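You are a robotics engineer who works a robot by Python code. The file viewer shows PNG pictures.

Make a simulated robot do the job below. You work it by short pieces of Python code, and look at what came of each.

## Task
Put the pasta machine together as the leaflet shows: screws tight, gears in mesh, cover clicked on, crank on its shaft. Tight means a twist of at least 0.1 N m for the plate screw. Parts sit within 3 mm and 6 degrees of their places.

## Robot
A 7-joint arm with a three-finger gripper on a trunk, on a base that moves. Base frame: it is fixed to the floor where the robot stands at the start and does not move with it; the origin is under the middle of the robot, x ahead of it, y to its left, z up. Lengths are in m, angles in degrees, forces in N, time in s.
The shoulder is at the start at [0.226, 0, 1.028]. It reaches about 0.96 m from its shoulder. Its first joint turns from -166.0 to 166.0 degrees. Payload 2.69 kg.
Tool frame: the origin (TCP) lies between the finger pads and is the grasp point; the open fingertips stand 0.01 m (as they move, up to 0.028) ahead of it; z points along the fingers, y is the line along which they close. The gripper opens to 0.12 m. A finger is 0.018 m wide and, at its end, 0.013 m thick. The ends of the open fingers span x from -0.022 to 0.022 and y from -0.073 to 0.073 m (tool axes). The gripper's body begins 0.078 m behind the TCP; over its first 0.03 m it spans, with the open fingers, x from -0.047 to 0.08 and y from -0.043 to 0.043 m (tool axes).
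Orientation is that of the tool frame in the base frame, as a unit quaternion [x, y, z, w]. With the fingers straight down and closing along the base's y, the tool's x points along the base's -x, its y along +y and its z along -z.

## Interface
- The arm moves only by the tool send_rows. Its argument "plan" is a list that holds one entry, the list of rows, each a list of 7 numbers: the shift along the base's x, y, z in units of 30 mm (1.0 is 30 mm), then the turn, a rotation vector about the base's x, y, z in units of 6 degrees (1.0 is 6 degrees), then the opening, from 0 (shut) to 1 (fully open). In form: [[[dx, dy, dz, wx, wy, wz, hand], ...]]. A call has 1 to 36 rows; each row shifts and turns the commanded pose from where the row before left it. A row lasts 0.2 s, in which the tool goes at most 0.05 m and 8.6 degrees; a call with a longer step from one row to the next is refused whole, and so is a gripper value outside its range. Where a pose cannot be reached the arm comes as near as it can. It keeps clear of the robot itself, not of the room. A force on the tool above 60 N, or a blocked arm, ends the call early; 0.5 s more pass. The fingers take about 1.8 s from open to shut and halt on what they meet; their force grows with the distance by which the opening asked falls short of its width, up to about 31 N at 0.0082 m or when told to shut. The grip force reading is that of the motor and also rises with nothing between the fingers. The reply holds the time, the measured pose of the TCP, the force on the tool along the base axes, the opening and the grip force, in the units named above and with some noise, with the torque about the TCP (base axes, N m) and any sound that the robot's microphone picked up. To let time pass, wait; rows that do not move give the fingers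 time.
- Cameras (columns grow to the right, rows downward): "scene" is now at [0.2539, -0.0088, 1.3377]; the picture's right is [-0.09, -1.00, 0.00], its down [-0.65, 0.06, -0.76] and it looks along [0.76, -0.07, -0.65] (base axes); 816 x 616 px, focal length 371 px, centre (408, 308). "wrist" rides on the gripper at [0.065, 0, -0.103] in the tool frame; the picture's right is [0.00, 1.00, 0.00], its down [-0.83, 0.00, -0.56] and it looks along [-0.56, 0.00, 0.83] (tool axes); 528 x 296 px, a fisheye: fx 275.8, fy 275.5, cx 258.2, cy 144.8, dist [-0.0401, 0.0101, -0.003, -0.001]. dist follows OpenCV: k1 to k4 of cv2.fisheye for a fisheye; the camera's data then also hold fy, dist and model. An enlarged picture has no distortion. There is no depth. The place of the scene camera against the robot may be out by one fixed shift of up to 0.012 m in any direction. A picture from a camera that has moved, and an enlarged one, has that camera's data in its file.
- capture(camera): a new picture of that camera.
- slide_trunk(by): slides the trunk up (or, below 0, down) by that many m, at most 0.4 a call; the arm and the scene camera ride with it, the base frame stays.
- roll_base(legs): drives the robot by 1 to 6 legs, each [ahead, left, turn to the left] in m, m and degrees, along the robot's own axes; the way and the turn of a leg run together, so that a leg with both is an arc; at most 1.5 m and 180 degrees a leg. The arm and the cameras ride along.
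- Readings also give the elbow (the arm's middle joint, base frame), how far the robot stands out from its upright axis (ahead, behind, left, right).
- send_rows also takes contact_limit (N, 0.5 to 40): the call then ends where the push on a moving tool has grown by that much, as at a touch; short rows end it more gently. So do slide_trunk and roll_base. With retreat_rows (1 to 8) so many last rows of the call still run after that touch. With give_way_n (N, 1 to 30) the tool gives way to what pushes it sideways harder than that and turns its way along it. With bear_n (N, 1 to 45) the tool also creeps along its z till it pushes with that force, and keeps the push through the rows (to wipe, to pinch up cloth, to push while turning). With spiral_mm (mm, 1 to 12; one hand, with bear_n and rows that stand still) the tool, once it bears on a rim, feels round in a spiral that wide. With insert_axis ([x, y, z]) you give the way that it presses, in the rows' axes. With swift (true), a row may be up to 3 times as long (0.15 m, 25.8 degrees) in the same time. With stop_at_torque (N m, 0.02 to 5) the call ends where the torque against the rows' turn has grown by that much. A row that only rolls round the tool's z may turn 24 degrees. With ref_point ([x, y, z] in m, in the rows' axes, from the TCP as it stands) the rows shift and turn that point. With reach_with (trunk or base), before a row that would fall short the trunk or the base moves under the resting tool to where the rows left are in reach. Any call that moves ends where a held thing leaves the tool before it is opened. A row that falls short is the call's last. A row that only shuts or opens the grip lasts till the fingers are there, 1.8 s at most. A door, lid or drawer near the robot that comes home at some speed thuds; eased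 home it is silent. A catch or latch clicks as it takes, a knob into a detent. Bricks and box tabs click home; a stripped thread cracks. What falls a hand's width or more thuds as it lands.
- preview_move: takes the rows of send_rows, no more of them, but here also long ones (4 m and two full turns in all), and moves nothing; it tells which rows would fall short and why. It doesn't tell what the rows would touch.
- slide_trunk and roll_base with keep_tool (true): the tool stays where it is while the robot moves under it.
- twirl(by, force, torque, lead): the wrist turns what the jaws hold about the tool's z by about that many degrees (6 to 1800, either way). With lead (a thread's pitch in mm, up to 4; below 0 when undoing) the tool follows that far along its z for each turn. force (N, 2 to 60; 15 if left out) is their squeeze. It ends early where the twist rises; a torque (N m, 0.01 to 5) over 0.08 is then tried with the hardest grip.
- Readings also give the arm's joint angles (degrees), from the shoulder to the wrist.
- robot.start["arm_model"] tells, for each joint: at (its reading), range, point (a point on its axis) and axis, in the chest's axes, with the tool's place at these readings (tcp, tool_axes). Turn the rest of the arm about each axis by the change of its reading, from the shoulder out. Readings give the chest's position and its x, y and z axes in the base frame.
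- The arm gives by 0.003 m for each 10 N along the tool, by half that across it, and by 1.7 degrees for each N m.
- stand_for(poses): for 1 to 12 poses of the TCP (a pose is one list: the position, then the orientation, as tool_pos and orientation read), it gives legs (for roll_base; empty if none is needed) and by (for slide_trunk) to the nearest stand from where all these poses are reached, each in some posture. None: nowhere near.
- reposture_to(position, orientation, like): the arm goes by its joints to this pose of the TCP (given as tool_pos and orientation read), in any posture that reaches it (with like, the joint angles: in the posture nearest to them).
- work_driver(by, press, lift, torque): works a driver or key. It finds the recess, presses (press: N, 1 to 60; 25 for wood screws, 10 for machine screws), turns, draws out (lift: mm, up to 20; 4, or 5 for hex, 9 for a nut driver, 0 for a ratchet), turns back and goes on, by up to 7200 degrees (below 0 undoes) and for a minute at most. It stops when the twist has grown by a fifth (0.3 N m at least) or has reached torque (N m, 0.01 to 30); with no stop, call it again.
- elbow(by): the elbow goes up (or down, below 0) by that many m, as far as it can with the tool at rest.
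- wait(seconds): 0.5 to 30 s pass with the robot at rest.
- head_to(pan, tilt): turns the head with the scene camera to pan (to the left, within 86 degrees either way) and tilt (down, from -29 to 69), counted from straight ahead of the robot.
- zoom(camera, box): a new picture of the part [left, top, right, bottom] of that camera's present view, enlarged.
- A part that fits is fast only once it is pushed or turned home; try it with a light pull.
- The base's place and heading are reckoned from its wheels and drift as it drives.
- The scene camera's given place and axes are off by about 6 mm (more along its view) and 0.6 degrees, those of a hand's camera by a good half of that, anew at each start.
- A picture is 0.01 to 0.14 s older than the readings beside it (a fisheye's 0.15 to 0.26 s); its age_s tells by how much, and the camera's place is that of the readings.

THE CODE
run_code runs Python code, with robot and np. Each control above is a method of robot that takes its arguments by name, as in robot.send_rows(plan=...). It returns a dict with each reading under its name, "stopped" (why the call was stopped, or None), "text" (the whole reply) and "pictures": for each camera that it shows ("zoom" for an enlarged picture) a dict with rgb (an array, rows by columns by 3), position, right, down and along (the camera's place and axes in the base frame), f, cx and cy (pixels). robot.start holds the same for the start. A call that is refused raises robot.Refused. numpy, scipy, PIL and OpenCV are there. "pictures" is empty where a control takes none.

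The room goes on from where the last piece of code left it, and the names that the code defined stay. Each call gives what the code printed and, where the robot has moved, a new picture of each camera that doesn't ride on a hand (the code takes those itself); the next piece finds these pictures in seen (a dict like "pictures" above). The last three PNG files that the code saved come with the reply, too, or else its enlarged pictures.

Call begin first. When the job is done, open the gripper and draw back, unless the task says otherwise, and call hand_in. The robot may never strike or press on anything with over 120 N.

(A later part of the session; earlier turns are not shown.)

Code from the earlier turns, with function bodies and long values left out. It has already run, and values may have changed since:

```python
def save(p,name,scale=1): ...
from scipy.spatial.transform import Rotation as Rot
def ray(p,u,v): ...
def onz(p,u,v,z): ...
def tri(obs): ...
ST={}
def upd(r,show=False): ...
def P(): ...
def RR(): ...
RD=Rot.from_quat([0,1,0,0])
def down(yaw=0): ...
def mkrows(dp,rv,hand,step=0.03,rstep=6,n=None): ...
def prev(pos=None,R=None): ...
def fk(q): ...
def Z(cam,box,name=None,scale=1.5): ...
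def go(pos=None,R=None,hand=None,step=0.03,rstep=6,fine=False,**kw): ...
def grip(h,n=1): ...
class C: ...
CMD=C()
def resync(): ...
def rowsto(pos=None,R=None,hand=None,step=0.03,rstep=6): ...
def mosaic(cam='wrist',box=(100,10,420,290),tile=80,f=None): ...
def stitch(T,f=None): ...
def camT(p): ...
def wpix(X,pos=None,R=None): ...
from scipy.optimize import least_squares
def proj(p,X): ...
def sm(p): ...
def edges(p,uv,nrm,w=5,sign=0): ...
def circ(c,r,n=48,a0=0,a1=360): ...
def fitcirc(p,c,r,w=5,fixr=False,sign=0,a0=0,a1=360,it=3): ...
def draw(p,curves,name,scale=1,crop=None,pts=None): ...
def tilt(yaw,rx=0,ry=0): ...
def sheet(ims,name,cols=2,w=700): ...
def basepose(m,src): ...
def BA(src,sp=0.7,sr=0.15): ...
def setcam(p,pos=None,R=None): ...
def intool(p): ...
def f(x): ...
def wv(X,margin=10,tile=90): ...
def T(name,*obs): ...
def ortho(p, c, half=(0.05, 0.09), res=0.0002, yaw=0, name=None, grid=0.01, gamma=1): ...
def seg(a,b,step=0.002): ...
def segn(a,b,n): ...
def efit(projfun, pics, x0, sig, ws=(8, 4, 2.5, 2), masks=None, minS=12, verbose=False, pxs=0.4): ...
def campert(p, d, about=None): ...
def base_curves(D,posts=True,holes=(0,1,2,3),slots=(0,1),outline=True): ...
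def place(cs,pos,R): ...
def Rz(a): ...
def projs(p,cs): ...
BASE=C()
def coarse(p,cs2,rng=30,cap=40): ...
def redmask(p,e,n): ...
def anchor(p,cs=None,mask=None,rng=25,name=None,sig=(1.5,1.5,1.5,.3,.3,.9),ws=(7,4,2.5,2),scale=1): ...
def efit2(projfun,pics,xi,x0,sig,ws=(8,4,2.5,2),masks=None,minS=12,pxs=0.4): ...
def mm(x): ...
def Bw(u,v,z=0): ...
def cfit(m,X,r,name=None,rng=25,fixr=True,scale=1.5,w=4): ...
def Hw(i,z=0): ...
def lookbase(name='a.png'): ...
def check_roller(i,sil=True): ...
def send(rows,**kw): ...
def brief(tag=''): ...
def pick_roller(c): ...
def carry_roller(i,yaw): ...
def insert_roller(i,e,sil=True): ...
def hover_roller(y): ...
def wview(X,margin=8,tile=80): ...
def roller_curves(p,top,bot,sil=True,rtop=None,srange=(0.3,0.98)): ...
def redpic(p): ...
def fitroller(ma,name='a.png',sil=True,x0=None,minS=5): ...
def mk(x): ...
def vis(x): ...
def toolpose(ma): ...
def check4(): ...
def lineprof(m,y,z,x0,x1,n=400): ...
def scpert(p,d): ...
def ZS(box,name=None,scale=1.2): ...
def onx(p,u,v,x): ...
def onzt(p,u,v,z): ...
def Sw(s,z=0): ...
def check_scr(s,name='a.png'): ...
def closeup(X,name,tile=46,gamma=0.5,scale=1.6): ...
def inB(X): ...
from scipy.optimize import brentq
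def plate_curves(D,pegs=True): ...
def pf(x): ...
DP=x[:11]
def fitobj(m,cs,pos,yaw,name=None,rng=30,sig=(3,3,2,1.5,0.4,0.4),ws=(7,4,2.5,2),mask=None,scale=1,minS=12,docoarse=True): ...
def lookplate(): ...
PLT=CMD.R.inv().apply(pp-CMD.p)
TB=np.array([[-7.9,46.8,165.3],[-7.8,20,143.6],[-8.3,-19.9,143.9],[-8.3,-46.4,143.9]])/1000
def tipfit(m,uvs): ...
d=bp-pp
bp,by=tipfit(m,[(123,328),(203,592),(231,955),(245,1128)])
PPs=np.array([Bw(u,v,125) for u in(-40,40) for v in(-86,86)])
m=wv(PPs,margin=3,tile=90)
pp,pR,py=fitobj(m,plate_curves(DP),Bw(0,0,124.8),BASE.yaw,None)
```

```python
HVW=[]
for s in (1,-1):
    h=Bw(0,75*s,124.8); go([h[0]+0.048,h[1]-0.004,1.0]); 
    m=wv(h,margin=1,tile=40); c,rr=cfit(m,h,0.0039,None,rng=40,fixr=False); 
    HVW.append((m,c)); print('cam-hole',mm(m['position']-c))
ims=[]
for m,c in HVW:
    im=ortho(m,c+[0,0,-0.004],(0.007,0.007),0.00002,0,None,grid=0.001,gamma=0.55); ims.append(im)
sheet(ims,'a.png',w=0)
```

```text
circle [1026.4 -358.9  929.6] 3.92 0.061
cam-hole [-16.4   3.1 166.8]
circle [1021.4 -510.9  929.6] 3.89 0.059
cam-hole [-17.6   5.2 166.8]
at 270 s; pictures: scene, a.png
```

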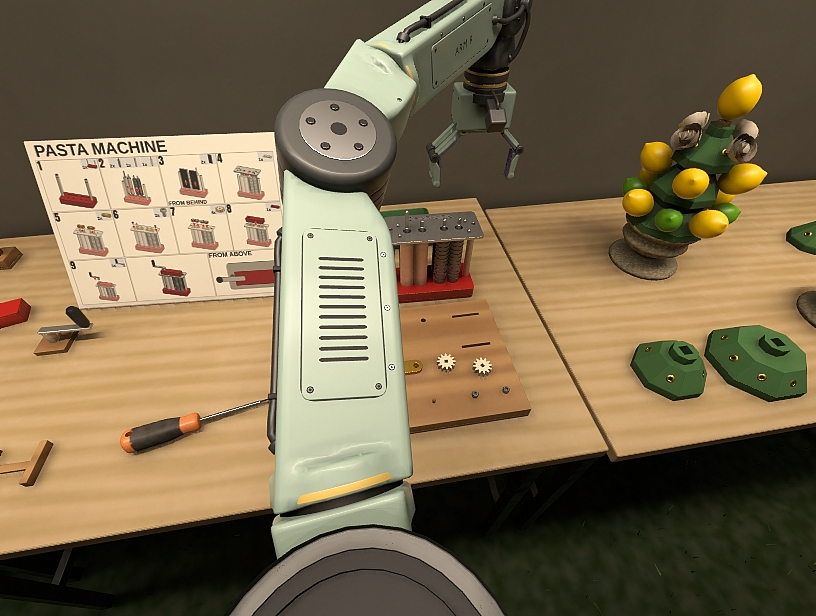

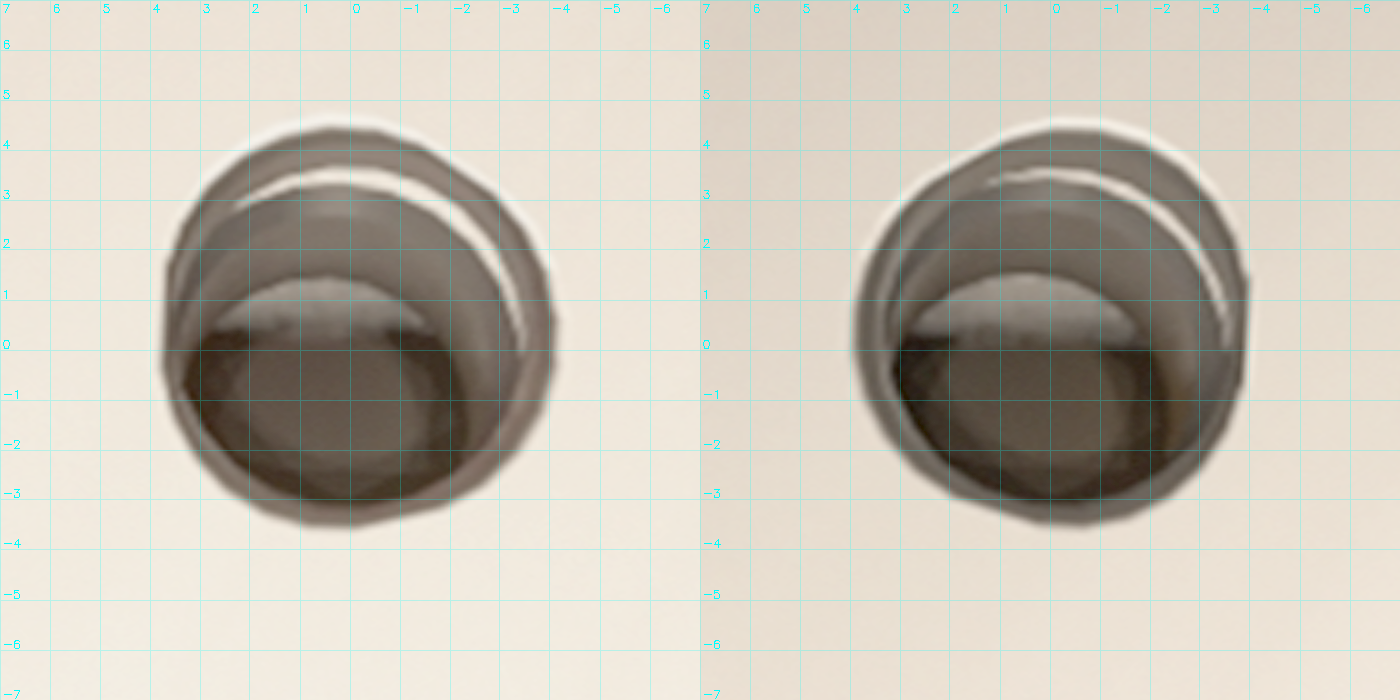

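```python
TP=np.array([[x,y,0.81] for x in (0.72,0.89) for y in (-0.22,-0.52)])
go([0.95,-0.40,1.03],down(0)); go([0.80,-0.37,0.96],down(0)); brief()
TA=wv(TP,margin=0,tile=100); save(TA,'a.png',1)
go([0.72,-0.37,0.92],down(0)); brief()
TB_=wv(TP,margin=0,tile=110); save(TB_,'b.png',1); print(TA['rgb'].shape,TB_['rgb'].shape)
```

```text
t 273.7 pos [ 0.7992 -0.3711  0.9603] d_mm [-0.8 -1.1  0.3] rpy [0.23 0.   0.  ] F [0.0, 0.3, -0.3] T [0.0, -0.03, -0.01] w 0.12 0.0 J [-53.1, 108.4, 69.8, 126.3, -116.7, -94.5, -77.4]
 t 274.7 pos [ 0.7198 -0.3707  0.9204] d_mm [-0.2 -0.7  0.4] rpy [0.23 0.   0.  ] F [0.7, -0.6, 0.6] T [-0.01, 0.03, -0.01] w 0.12 0.0 J [-56.8, 107.3, 68.5, 141.6, -117.3, -89.2, -87.8]
(798, 1698, 3) (727, 1655, 3)
at 275 s; pictures: scene, a.png, b.png
```

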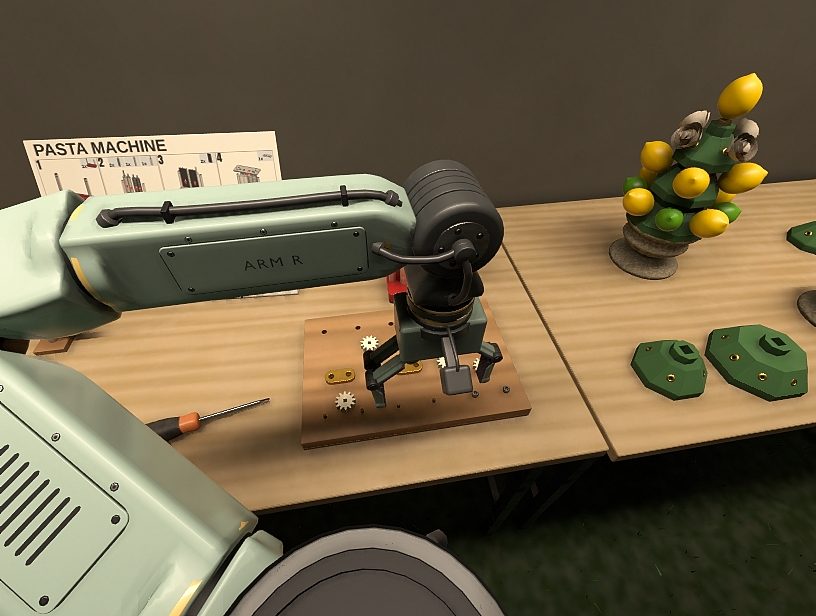

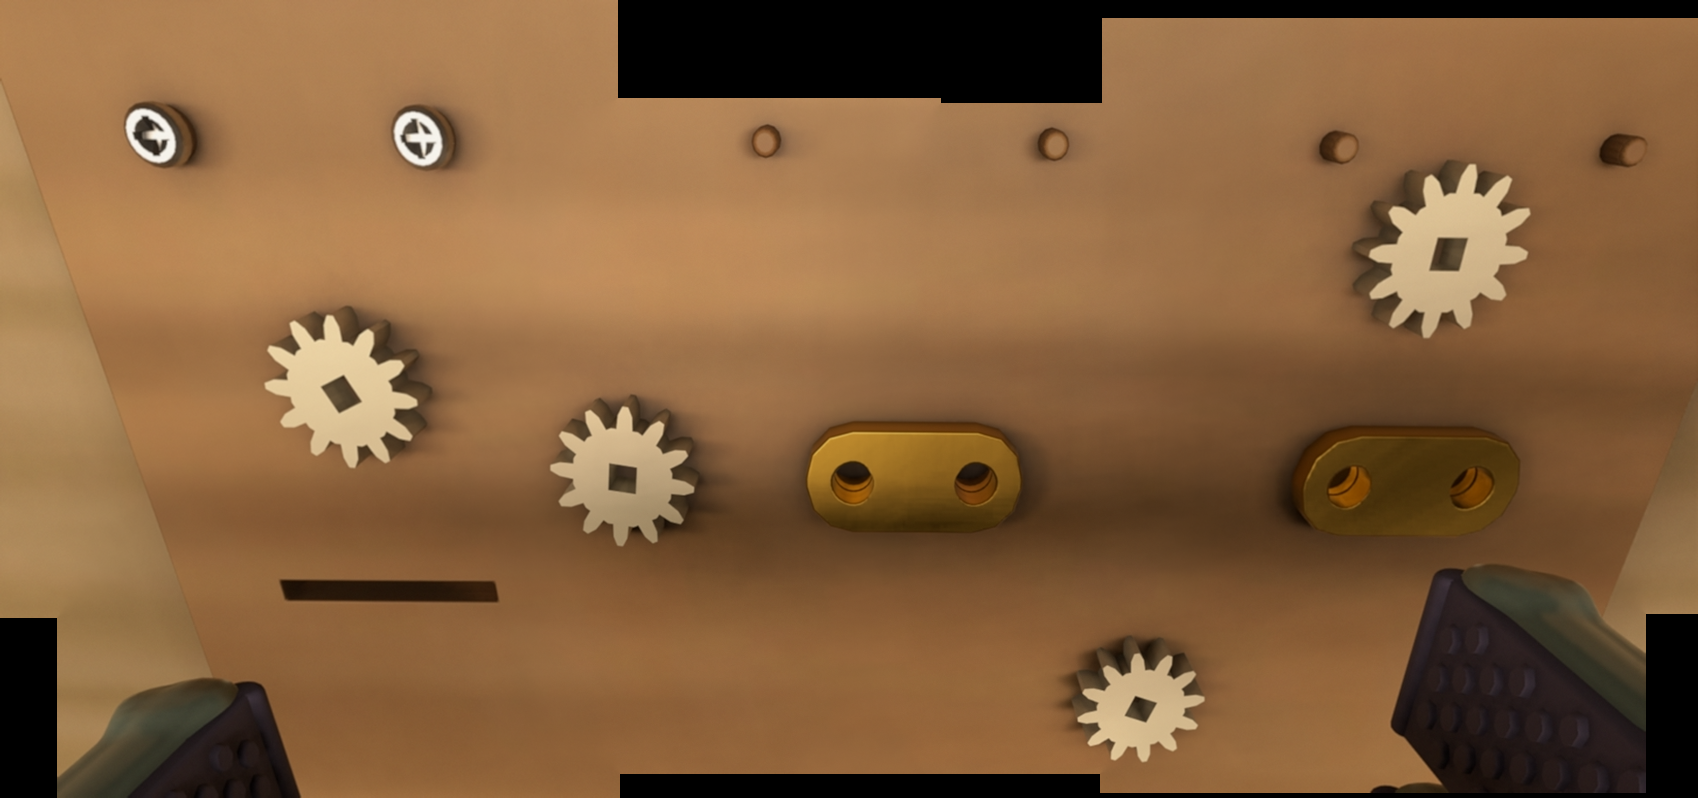

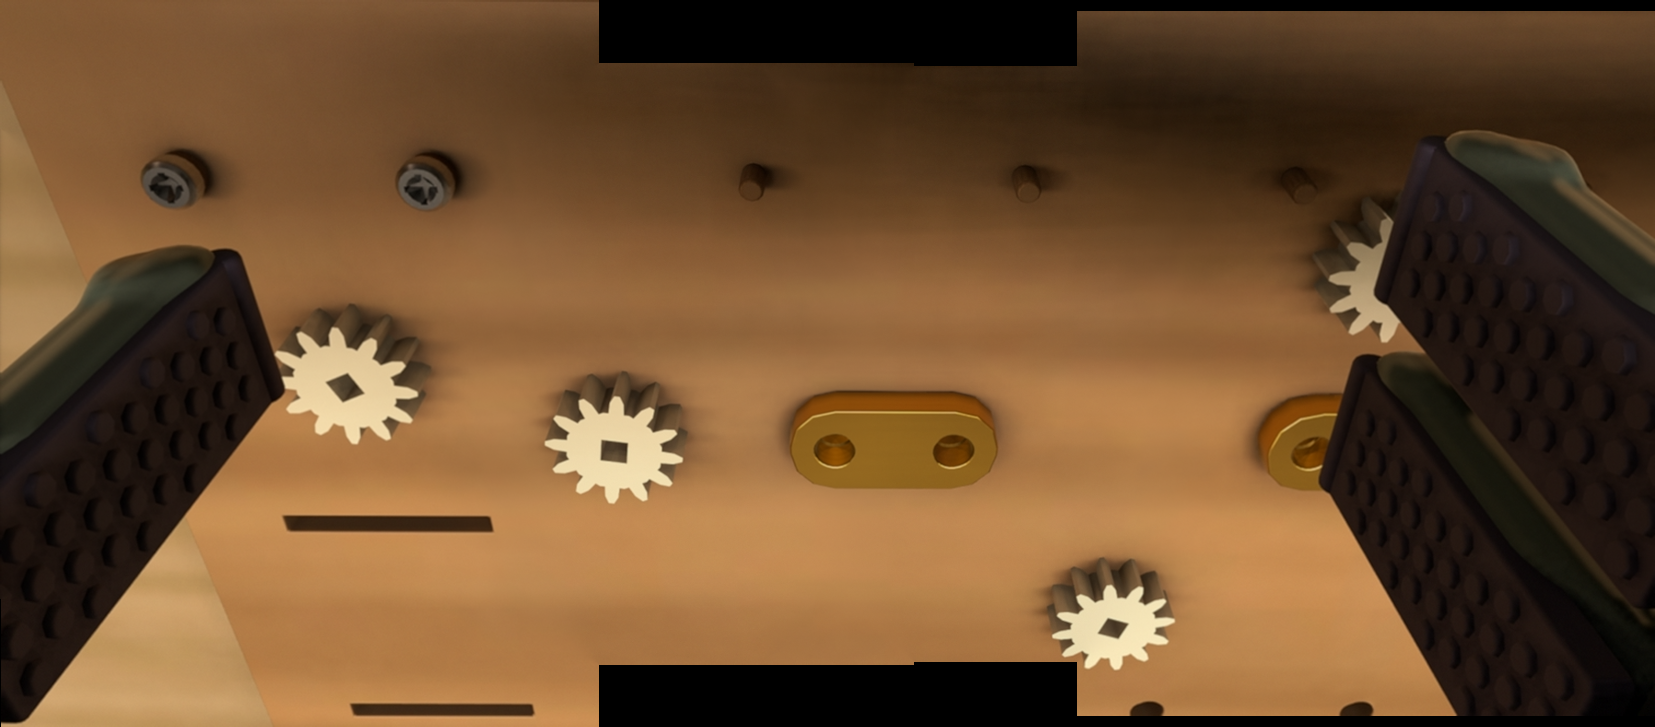

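```python
F={}
for nm,a,b in [('scrB',(151,134),(166,187)),('scrA',(417,138),(422,188)),('g1',(341,394),(345,387)),('g2',(622,479),(614,451)),('g3',(1141,709),(1113,628)),('b1a',(852,482),(834,450)),('b1b',(976,484),(953,451)),('b2a',(1349,487),(1312,453)),('slot a',(279,579),(283,516)),('slot b',(495,582),(490,517)),('peg',(766,141),(752,188))]:
    F[nm]=T(nm,(TA,*a),(TB_,*b))
print(np.linalg.norm(F['b1a']-F['b1b']),np.linalg.norm(F['slot a']-F['slot b']))
zb=brentq(lambda z:np.linalg.norm(onz(TA,852,482,z)-onz(TA,976,484,z))-0.0269,0.7,0.9); print(zb)
F['g4']=onz(TA,1449,254,F['g2'][2]); F['b2b']=onz(TA,1472,487,F['b1a'][2]); print(mm(F['g4']),mm(F['b2b']))
ims=[ortho(TA,(F['b1a']+F['b1b'])/2,(0.025,0.03),0.0001,0,grid=0.005),ortho(TA,F['g2'],(0.025,0.03),0.0001,0,grid=0.005),ortho(TA,F['scrA'],(0.0125,0.015),0.00005,0,grid=0.005),ortho(TB_,F['scrA'],(0.0125,0.015),0.00005,0,grid=0.005)]
sheet(ims,'a.png',w=0)
```

```text
scrB [ 749.7 -500.1  811.9] [0.2, 0.2]
scrA [ 750.3 -450.9  810.9] [0.43, 0.43]
g1 [ 796.4 -476.3  813.2] [0.28, 0.28]
g2 [ 814.4 -420.1  812.7] [0.3, 0.3]
g3 [ 871.6 -299.5  812.5] [0.18, 0.18]
b1a [ 815.6 -370.2  810.7] [0.18, 0.18]
b1b [ 816.1 -342.9  810.4] [0.15, 0.15]
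b2a [ 816.6 -260.4  810.4] [0.16, 0.16]
slot a [ 841.3 -506.   804.3] [0.37, 0.37]
slot b [ 842.3 -455.5  803.4] [0.25, 0.25]
peg [ 750.6 -385.8  809.9] [0.16, 0.16]
0.027305089981593873 0.05050771171776398
0.8143365656980318
[ 769.3 -252.8  812.7] [ 816.4 -233.5  810.7]
at 275 s; pictures: a.png
```

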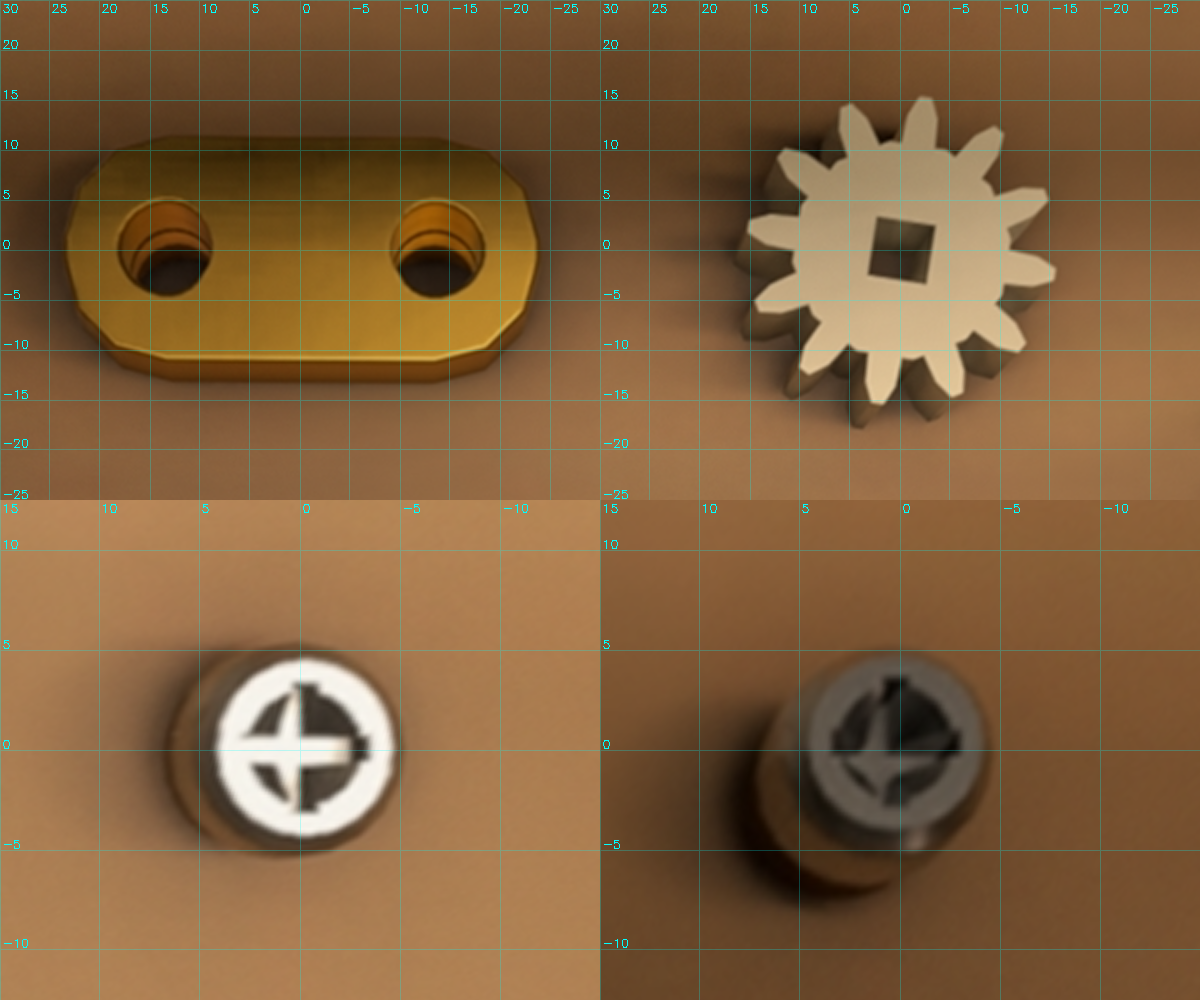

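```python
PLATE=C(); PLATE.p=Bw(0.4,-0.3,124.6); PLATE.yaw=BASE.yaw
def Pw(u,v,z=0): return PLATE.p+Rz(PLATE.yaw).apply(np.array([u,v,z])/1000)
def inP(X): return mm(Rz(-PLATE.yaw).apply(np.array(X)-PLATE.p))
def block_curves(w=0.0106,r=0.0046):
    return [circ([0,s*0.01345,0],r,40) for s in(1,-1)]+[segn([s*w,-0.012,0],[s*w,0.012,0],16) for s in (1,-1)]
b1=(F['b1a']+F['b1b'])/2; b1[2]=0.812
go([b1[0],b1[1],0.92],down(-45),hand=0.32); go([b1[0],b1[1],0.865],down(-90)); brief()
m=wv([b1+[0,0.024,0],b1-[0,0.024,0]],tile=110,margin=5)
bp_,bR,by_=fitobj(m,block_curves(),b1,0,'a.png',rng=30,sig=(3,3,3,2,.3,.3),scale=1.6)
```

```text
t 278.7 pos [ 0.8144 -0.3578  0.8655] d_mm [-1.4 -1.3  0.5] rpy [ -0.32   0.16 -90.  ] F [-0.3, 0.3, -1.2] T [-0.01, 0.01, -0.01] w 0.0387 0.1 J [-52.4, 94.3, 78.8, 129.6, -100.7, -96.1, 12.1]
obj [ 817.82 -354.1   813.97   -1.25    0.49    0.  ] inl 86 / 112 sd [0.02 0.13 0.31 0.12 0.26 0.3 ]
at 279 s; pictures: scene, a.png
```

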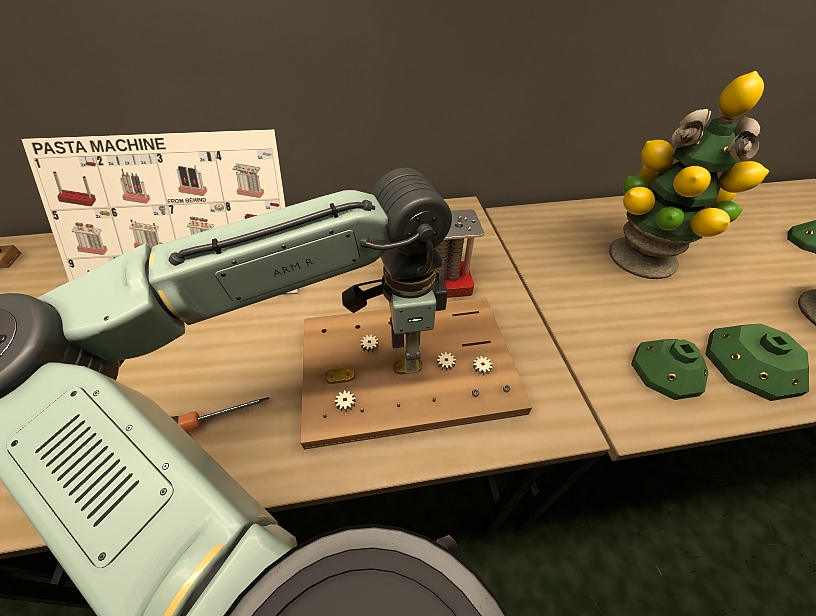

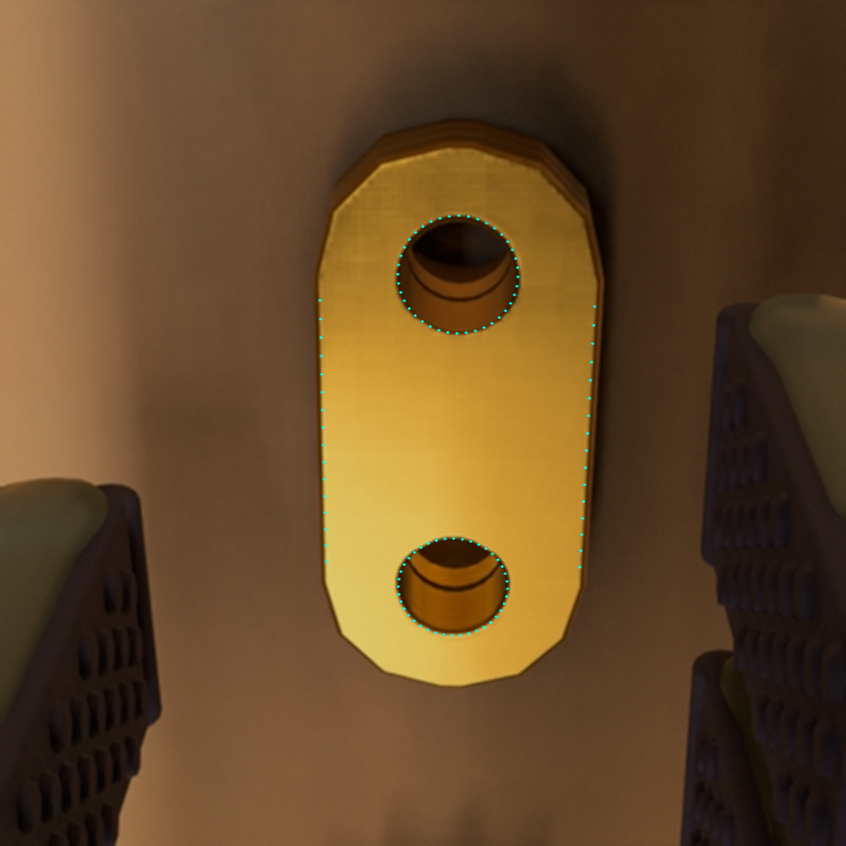

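```python
go([bp_[0],bp_[1]-0.0005,0.846],down(-90+by_*0.6),step=0.008,hand=0.29)
go([CMD.p[0],CMD.p[1],0.826],step=0.0015,contact_limit=2.5); brief('touch'); ZT=CMD.p[2]
go(CMD.p+[0,0,0.001]); brief()
m=wv([b1+[0,0.024,0],b1-[0,0.024,0]],tile=120,margin=0)
bp_,bR,by_=fitobj(m,block_curves(),bp_,by_,'a.png',rng=30,sig=(3,3,3,2,.3,.3),scale=1.6); print(mm(bp_-CMD.p))
```

```text
STOPPED: stopped in row 11: the force on the tool changed by as much as was ask
touch t 282.4 pos [ 0.8176 -0.3563  0.8326] d_mm [-0.2 -1.7  0. ] rpy [ -0.08   0.24 -90.49] F [-0.1, 0.7, 0.9] T [-0.03, -0.04, -0.02] w 0.0348 0.0 J [-52.7, 92.3, 83.4, 130.1, -96.1, -93.8, 13.1]
 t 283.0 pos [ 0.8185 -0.3564  0.8345] d_mm [ 0.7 -1.8  0.9] rpy [ -0.08   0.24 -90.49] F [0.9, 0.4, -0.2] T [0.02, -0.02, 0.03] w 0.0348 0.0 J [-52.7, 92.4, 83.2, 130.0, -96.3, -93.9, 13.1]
obj [ 816.48 -353.72  814.68   -0.55    0.67    0.05] inl 88 / 112 sd [0.02 0.11 0.2  0.11 0.21 0.29]
[ -1.3   0.9 -18.9]
at 283 s; pictures: scene, a.png
```

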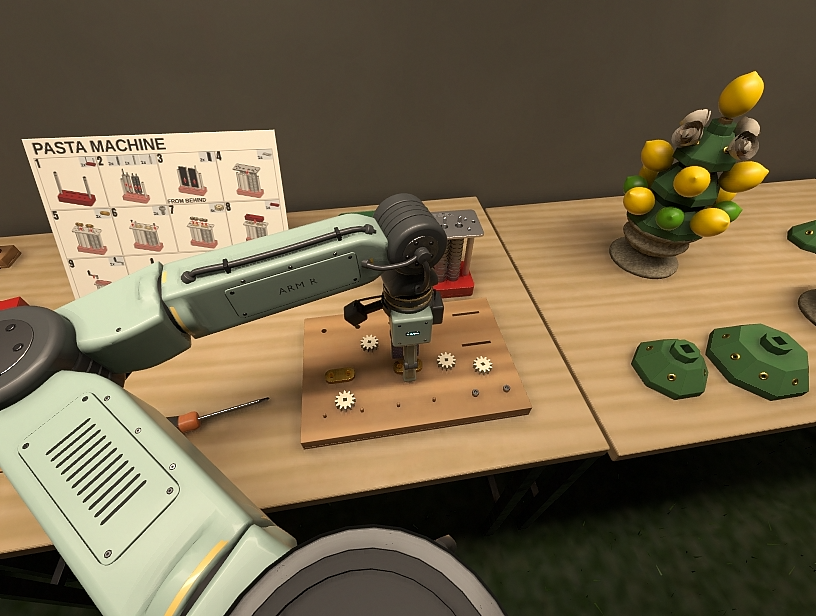

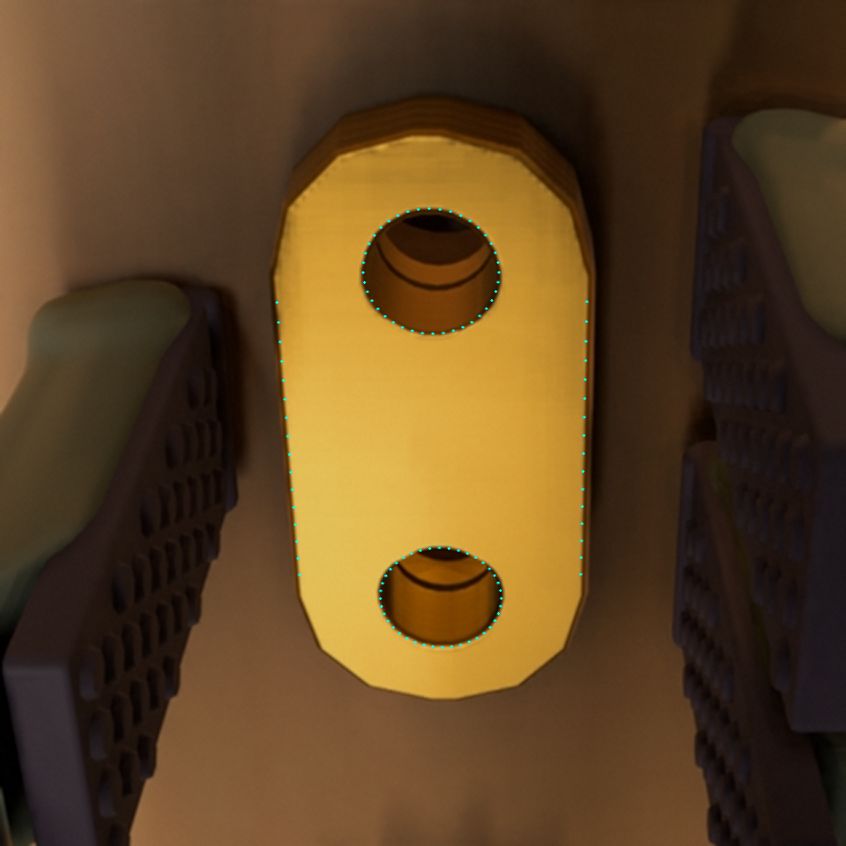

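```python
go(CMD.p+[-0.0013,0.0005,0]); grip(0.2); grip(0.0); upd(robot.wait(seconds=0.6)); brief('gripped')
go(CMD.p+[0,0,0.012],step=0.002); brief(); go(CMD.p+[0,0,0.03],step=0.01); brief()
def held_block(name='a.png'):
    X=CMD.p+[0,0,-0.019]; m=wv([X+CMD.R.apply([0.024,0,0]),X-CMD.R.apply([0.024,0,0])],tile=120,margin=0)
    yaw=(CMD.R*RD.inv()).as_euler('xyz',degrees=True)[2]+90
    p_,R_,y_=fitobj(m,block_curves(),X,yaw,name,rng=20,sig=(3,3,3,2,1,1),scale=1.6)
    t=CMD.R.inv().apply(p_-CMD.p); Rr=CMD.R.inv()*R_; print('in tool',mm(t),'yaw',y_-yaw); return t,Rr
BT,BRr=held_block()
Zs=ZS([385,330,435,375],'b.png')
```

```text
NOTE: ['mean force: [0.28, -0.27, -0.32]']
  NOTE: ['mean force: [-0.25, -0.18, 0.04]']
gripped t 285.5 pos [ 0.8171 -0.3557  0.8346] d_mm [ 0.6 -1.6  1. ] rpy [ -0.08   0.24 -90.49] F [0.3, -0.6, -0.2] T [-0.02, -0.01, -0.01] w 0.0229 30.5 J [-52.8, 92.4, 83.1, 130.3, -96.4, -94.0, 12.9]
 t 287.0 pos [ 0.8163 -0.3554  0.8461] d_mm [-0.2 -1.3  0.5] rpy [ -0.08   0.24 -90.49] F [-0.6, 0.4, -0.2] T [0.01, 0.01, 0.0] w 0.0229 30.9 J [-52.8, 93.0, 81.4, 130.0, -97.9, -94.9, 12.9]
 t 288.0 pos [ 0.8164 -0.3546  0.8776] d_mm [-0.1 -0.5  2. ] rpy [ -0.16   0.32 -90.49] F [0.5, -0.4, 0.2] T [-0.01, -0.02, 0.03] w 0.0229 30.9 J [-52.4, 94.8, 77.0, 129.0, -102.0, -97.3, 13.0]
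obj [ 816.58 -353.07  856.63   -0.78    1.77    0.16] inl 86 / 104 sd [0.02 0.15 0.29 0.11 0.29 0.73]
in tool [ 1.  0. 19.] yaw -0.02893377109645534
at 288 s; pictures: scene, a.png, b.png
```

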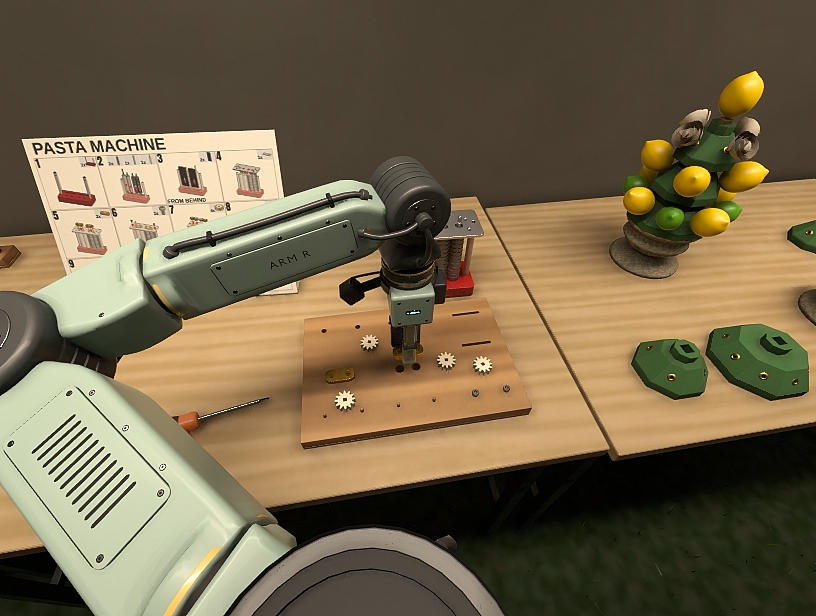

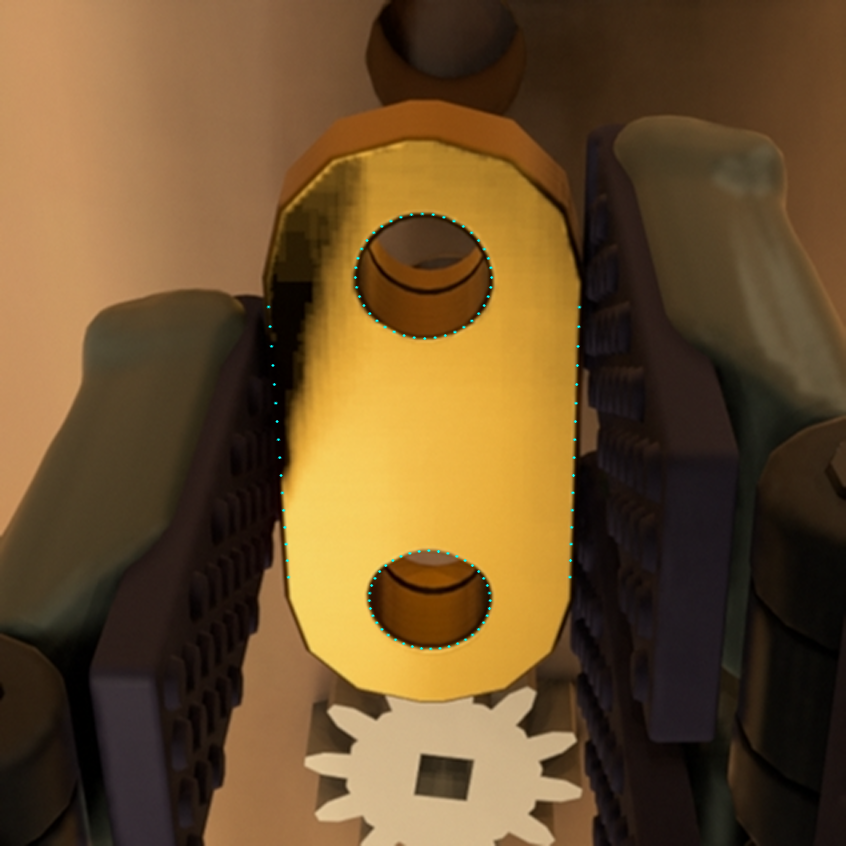

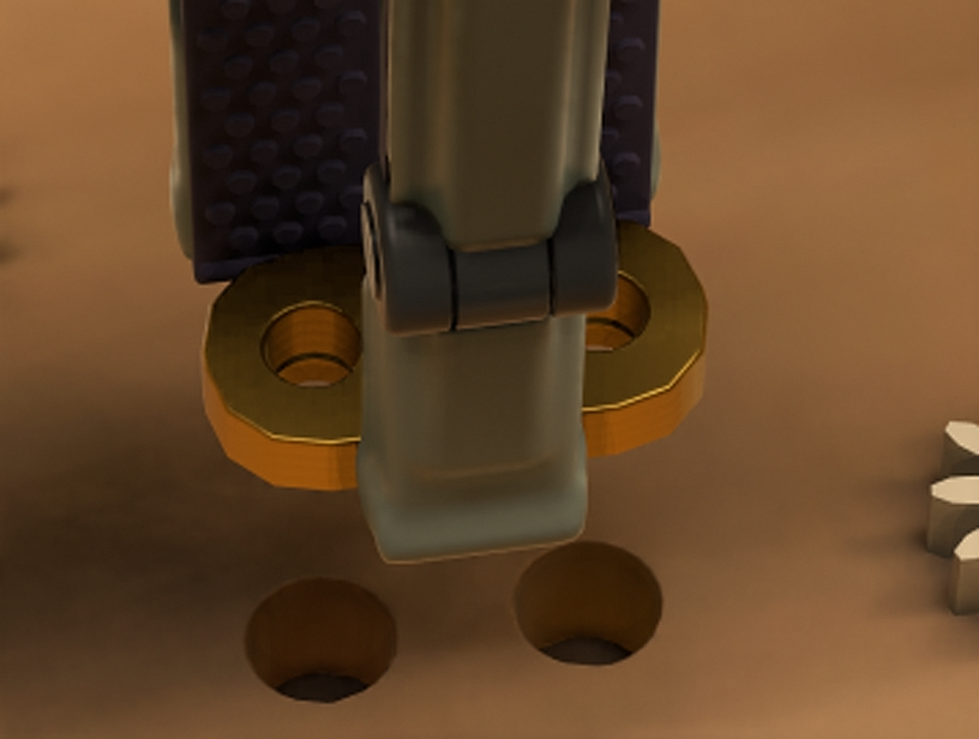

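```python
def platecs(): 
    cs=plate_curves(DP)
    return place(cs,PLATE.p,Rz(PLATE.yaw))
def anchorP(name=None,box=(150,0,370,220),tile=110,rng=25,extra=[]):
    m=setcam(stitch(mosaic('wrist',box,tile))); ma=anchor(m,cs=platecs(),rng=rng)
    if name: draw(ma,platecs()+extra,name,1)
    return ma
def check_block(s,name='a.png'):
    ma=anchorP(); tp,tR=toolpose(ma); b=tp+tR.apply(BT); Rb=tR*BRr; yaw=Rb.as_euler('xyz',degrees=True)[2]
    e=b-Pw(-8.0,33*s,7); print('block err',mm(e),'yaw err',round(yaw-PLATE.yaw,2))
    draw(ma,platecs()+place(block_curves(),b,Rb)+[circ(BASE.p+Rz(BASE.yaw).apply(t),0.0028,16) for t in TB],name); return e,yaw-PLATE.yaw
tg=Pw(-8.0,-33,0)
go([0.84,-0.38,1.01],step=0.025); go([tg[0],tg[1]-0.001,1.01],down(-90+PLATE.yaw),step=0.02); go([tg[0],tg[1]-0.001,0.986],step=0.006,contact_limit=3); brief()
e,ye=check_block(-1)
Zs=ZS([425,195,480,250],'b.png')
```

```text
t 293.6 pos [ 1.0148 -0.4696  0.9858] d_mm [-0.6 -2.1 -0.2] rpy [  0.24   0.25 -91.94] F [-0.4, 0.2, -0.4] T [0.0, -0.03, 0.0] w 0.0229 31.1 J [-19.8, 107.2, 81.4, 74.3, -104.4, -102.5, 34.9]
anchor d [-0.21 -0.78  0.17  0.35 -0.02  0.35] shift [ 3. -2.] inl 76 / 124 med 0.69
block err [-0.1 -0.6 30.7] yaw err 0.33
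at 294 s; pictures: scene, a.png, b.png
```

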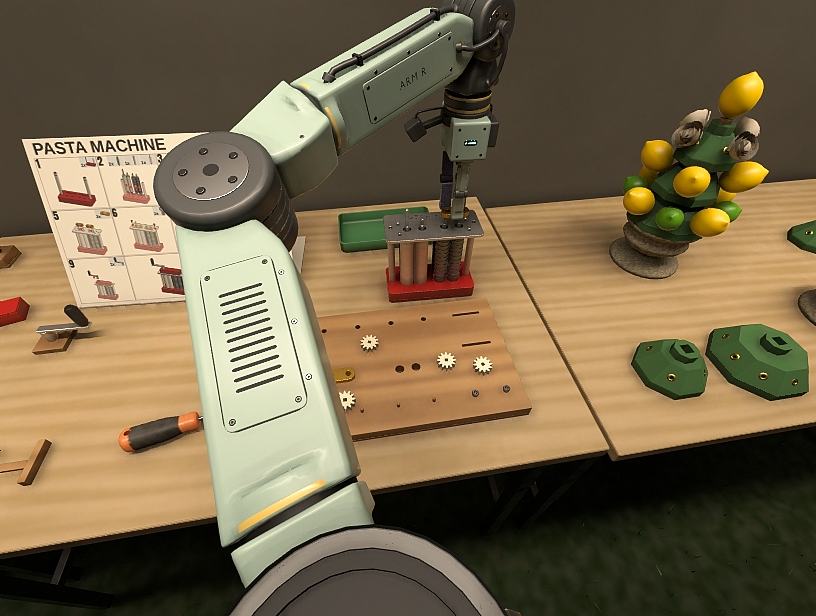

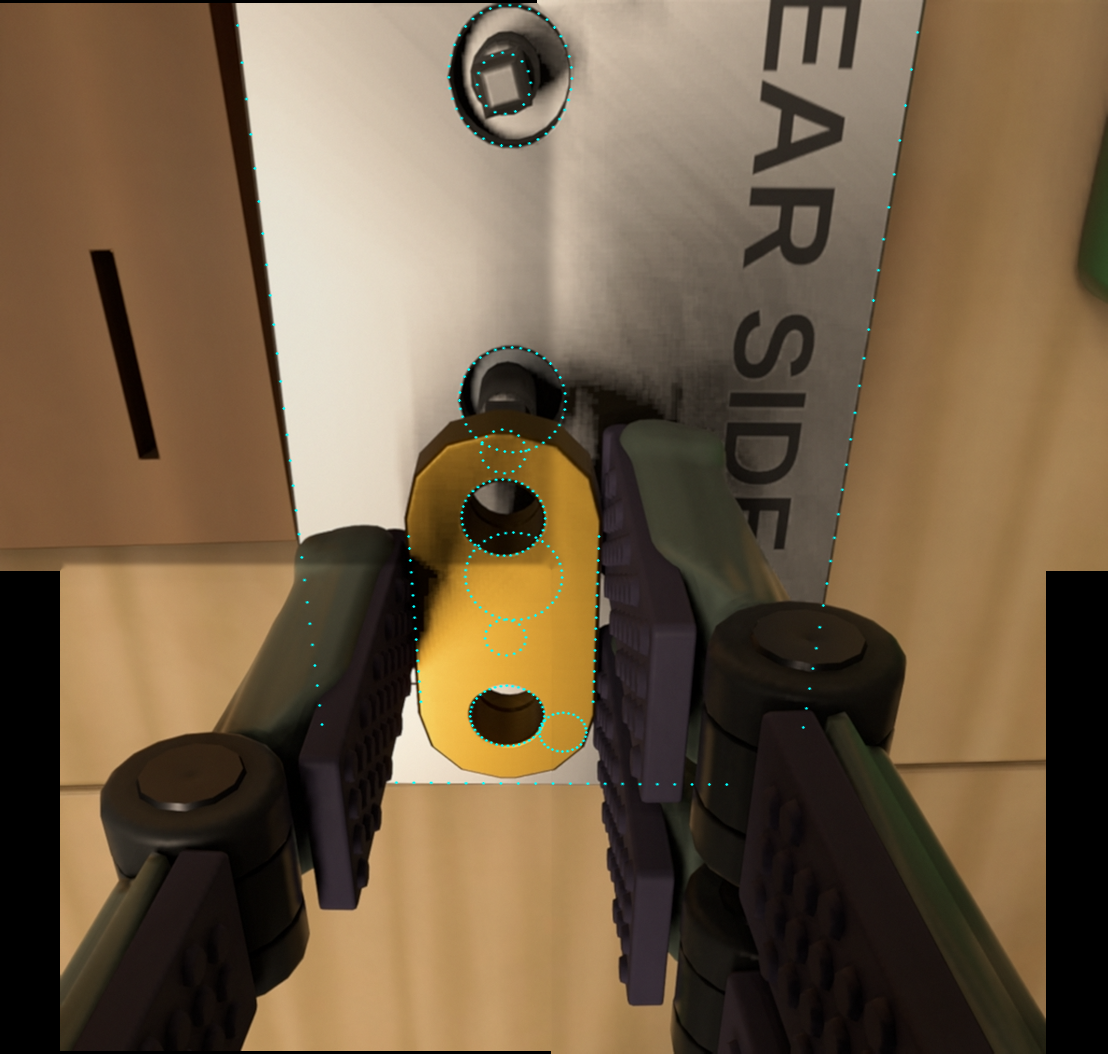

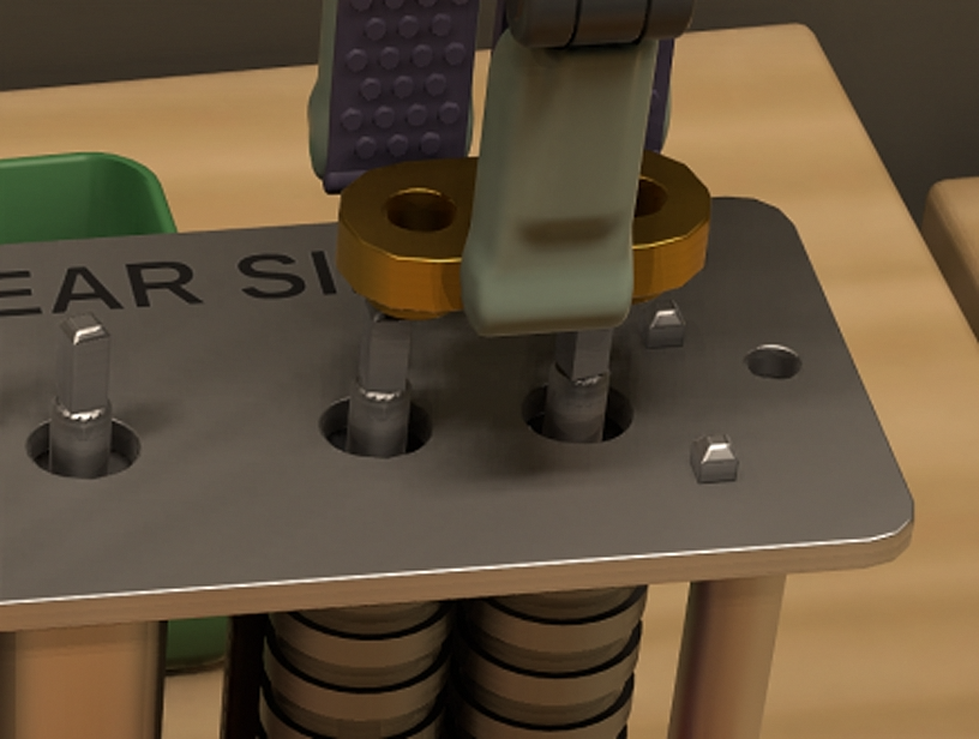

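```python
go(CMD.p+[-0.0002,0.0007,-0.004]); go([CMD.p[0],CMD.p[1],0.971],step=0.002,contact_limit=3); brief(); e,ye=check_block(-1)
d=-e+Rz(PLATE.yaw).apply([-0.0003,0.0001,0]); d[2]=-0.001; print(mm(d))
if np.linalg.norm(d[:2])<0.002 and not ST.get('stopped'):
    go(CMD.p+d); go([CMD.p[0],CMD.p[1],0.951],step=0.0012,contact_limit=4); brief(); e,ye=check_block(-1)
Zs=ZS([425,195,480,250],'b.png')
```

```text
STOPPED: stopped in row 2: the force on the tool changed by as much as was aske
 t 295.1 pos [ 1.0157 -0.4692  0.9847] d_mm [ 0.5 -2.4  0. ] rpy [  0.24   0.25 -91.94] F [0.8, -0.7, 0.0] T [0.04, -0.02, 0.03] w 0.0229 30.9 J [-19.7, 107.0, 81.3, 74.3, -104.0, -102.7, 35.0]
anchor d [ 0.64 -1.    0.77  0.28  0.03  0.19] shift [-3. -6.] inl 78 / 125 med 0.77
block err [ 0.5 -0.2 30.1] yaw err 0.17
[-0.8  0.3 -1. ]
at 295 s; pictures: scene, a.png, b.png
```

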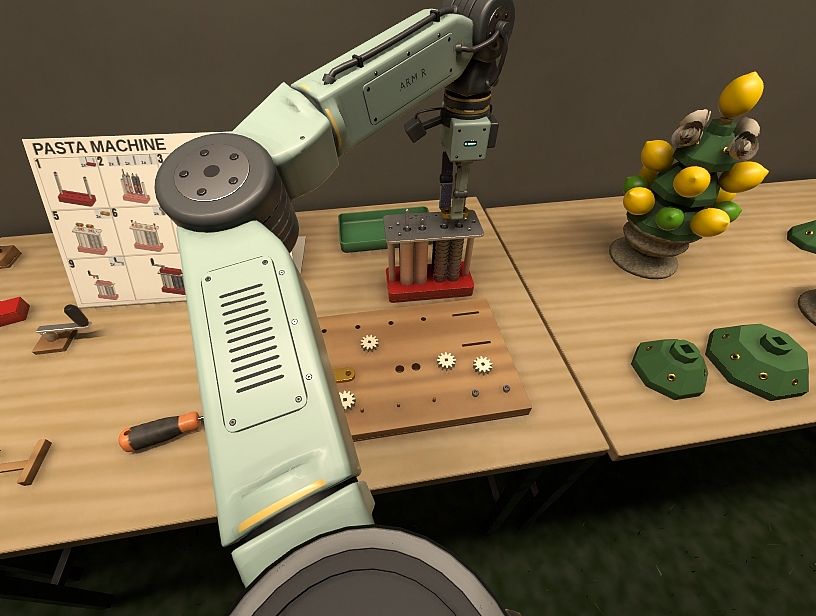

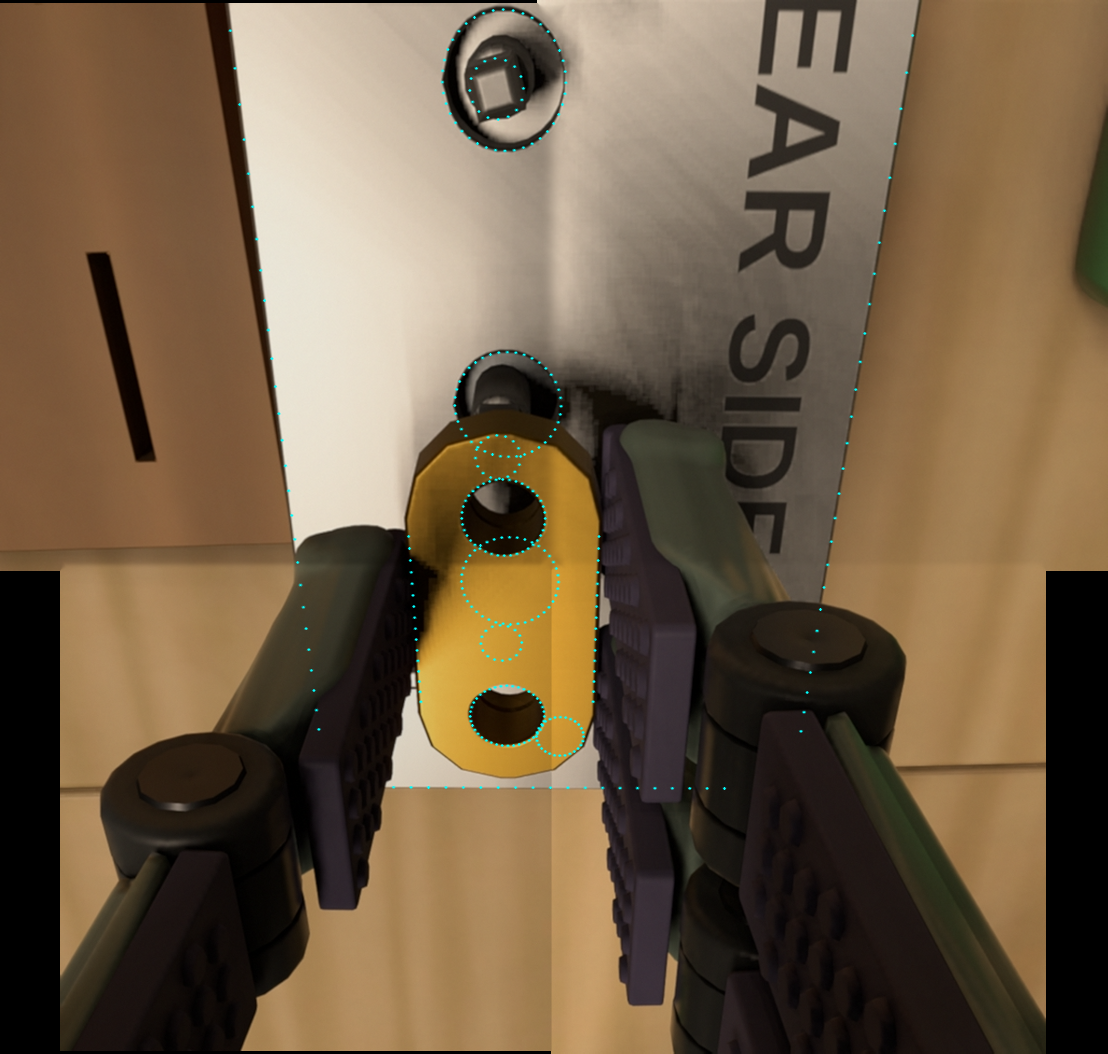

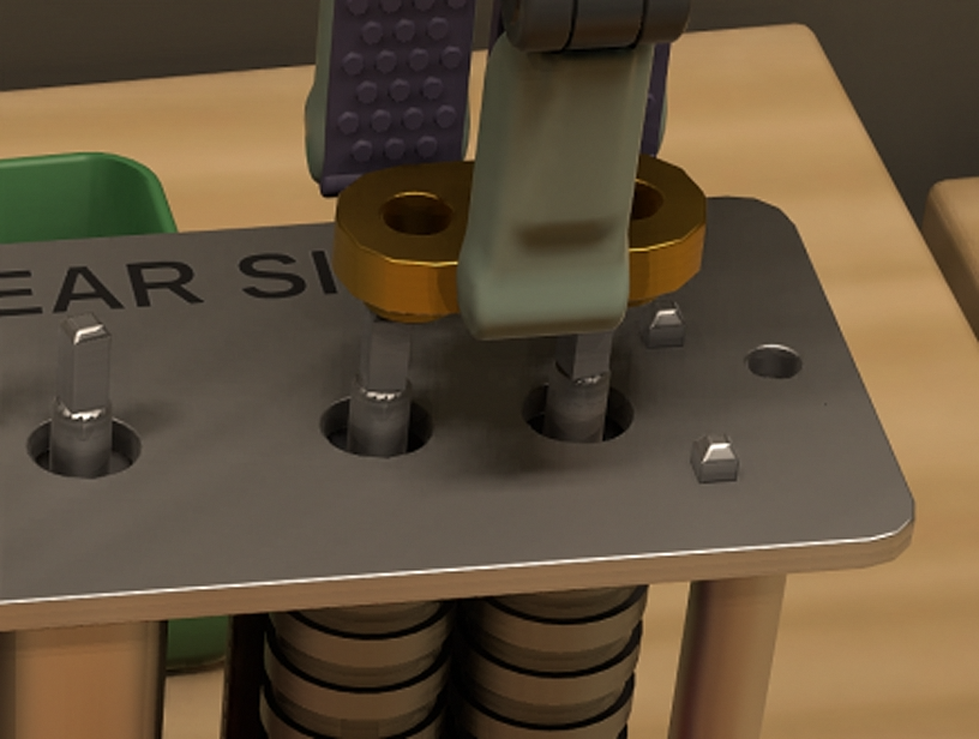

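```python
def anchorS(q,cs,rng=25,name=None):
    q=dict(q); q['cmd']=(np.array(q['position']),Rot.identity())
    return anchor(q,cs=cs,rng=rng,name=name,sig=(2,2,2,.2,.2,.2),ws=(5,3,2.5,2))
Zs=ZS([400,185,490,265]); qa=anchorS(Zs,platecs(),name='b.png')
ma=anchorP()
save(Zs,'c.png',1.5)
Z2=ZS([425,195,480,250]); d=qa['d']; Z2['cmd']=(np.array(Z2['position']),Rot.identity()); Z2=campert(Z2,d)
X,res=tri([(Z2,416/1.2,213/1.2),(ma,504,517)]); print(inP(X),res); tp,tR=toolpose(ma); print('tool',mm(tR.inv().apply(X-tp)))
print('other hole',inP(onz(ma,507,716,X[2])))
X,res=tri([(Z2,86/1.2,320/1.2),(ma,494,92)]); print('tip2',inP(X),res)
```

```text
anchor d [-2.68 -0.   -3.24 -0.01 -0.27  0.06] shift [ 1. -4.] inl 177 / 244 med 0.54
anchor d [ 0.64 -1.09  0.74  0.32  0.03  0.19] shift [-4. -6.] inl 77 / 124 med 0.76
[ -7.7 -22.2  31.9] [np.float64(0.08), np.float64(0.08)]
tool [12.1 -0.1 24.1]
other hole [ -7.6 -49.7  31.9]
tip2 [-8.5 20.  19.8] [np.float64(0.04), np.float64(0.04)]
at 295 s; pictures: b.png, c.png
```

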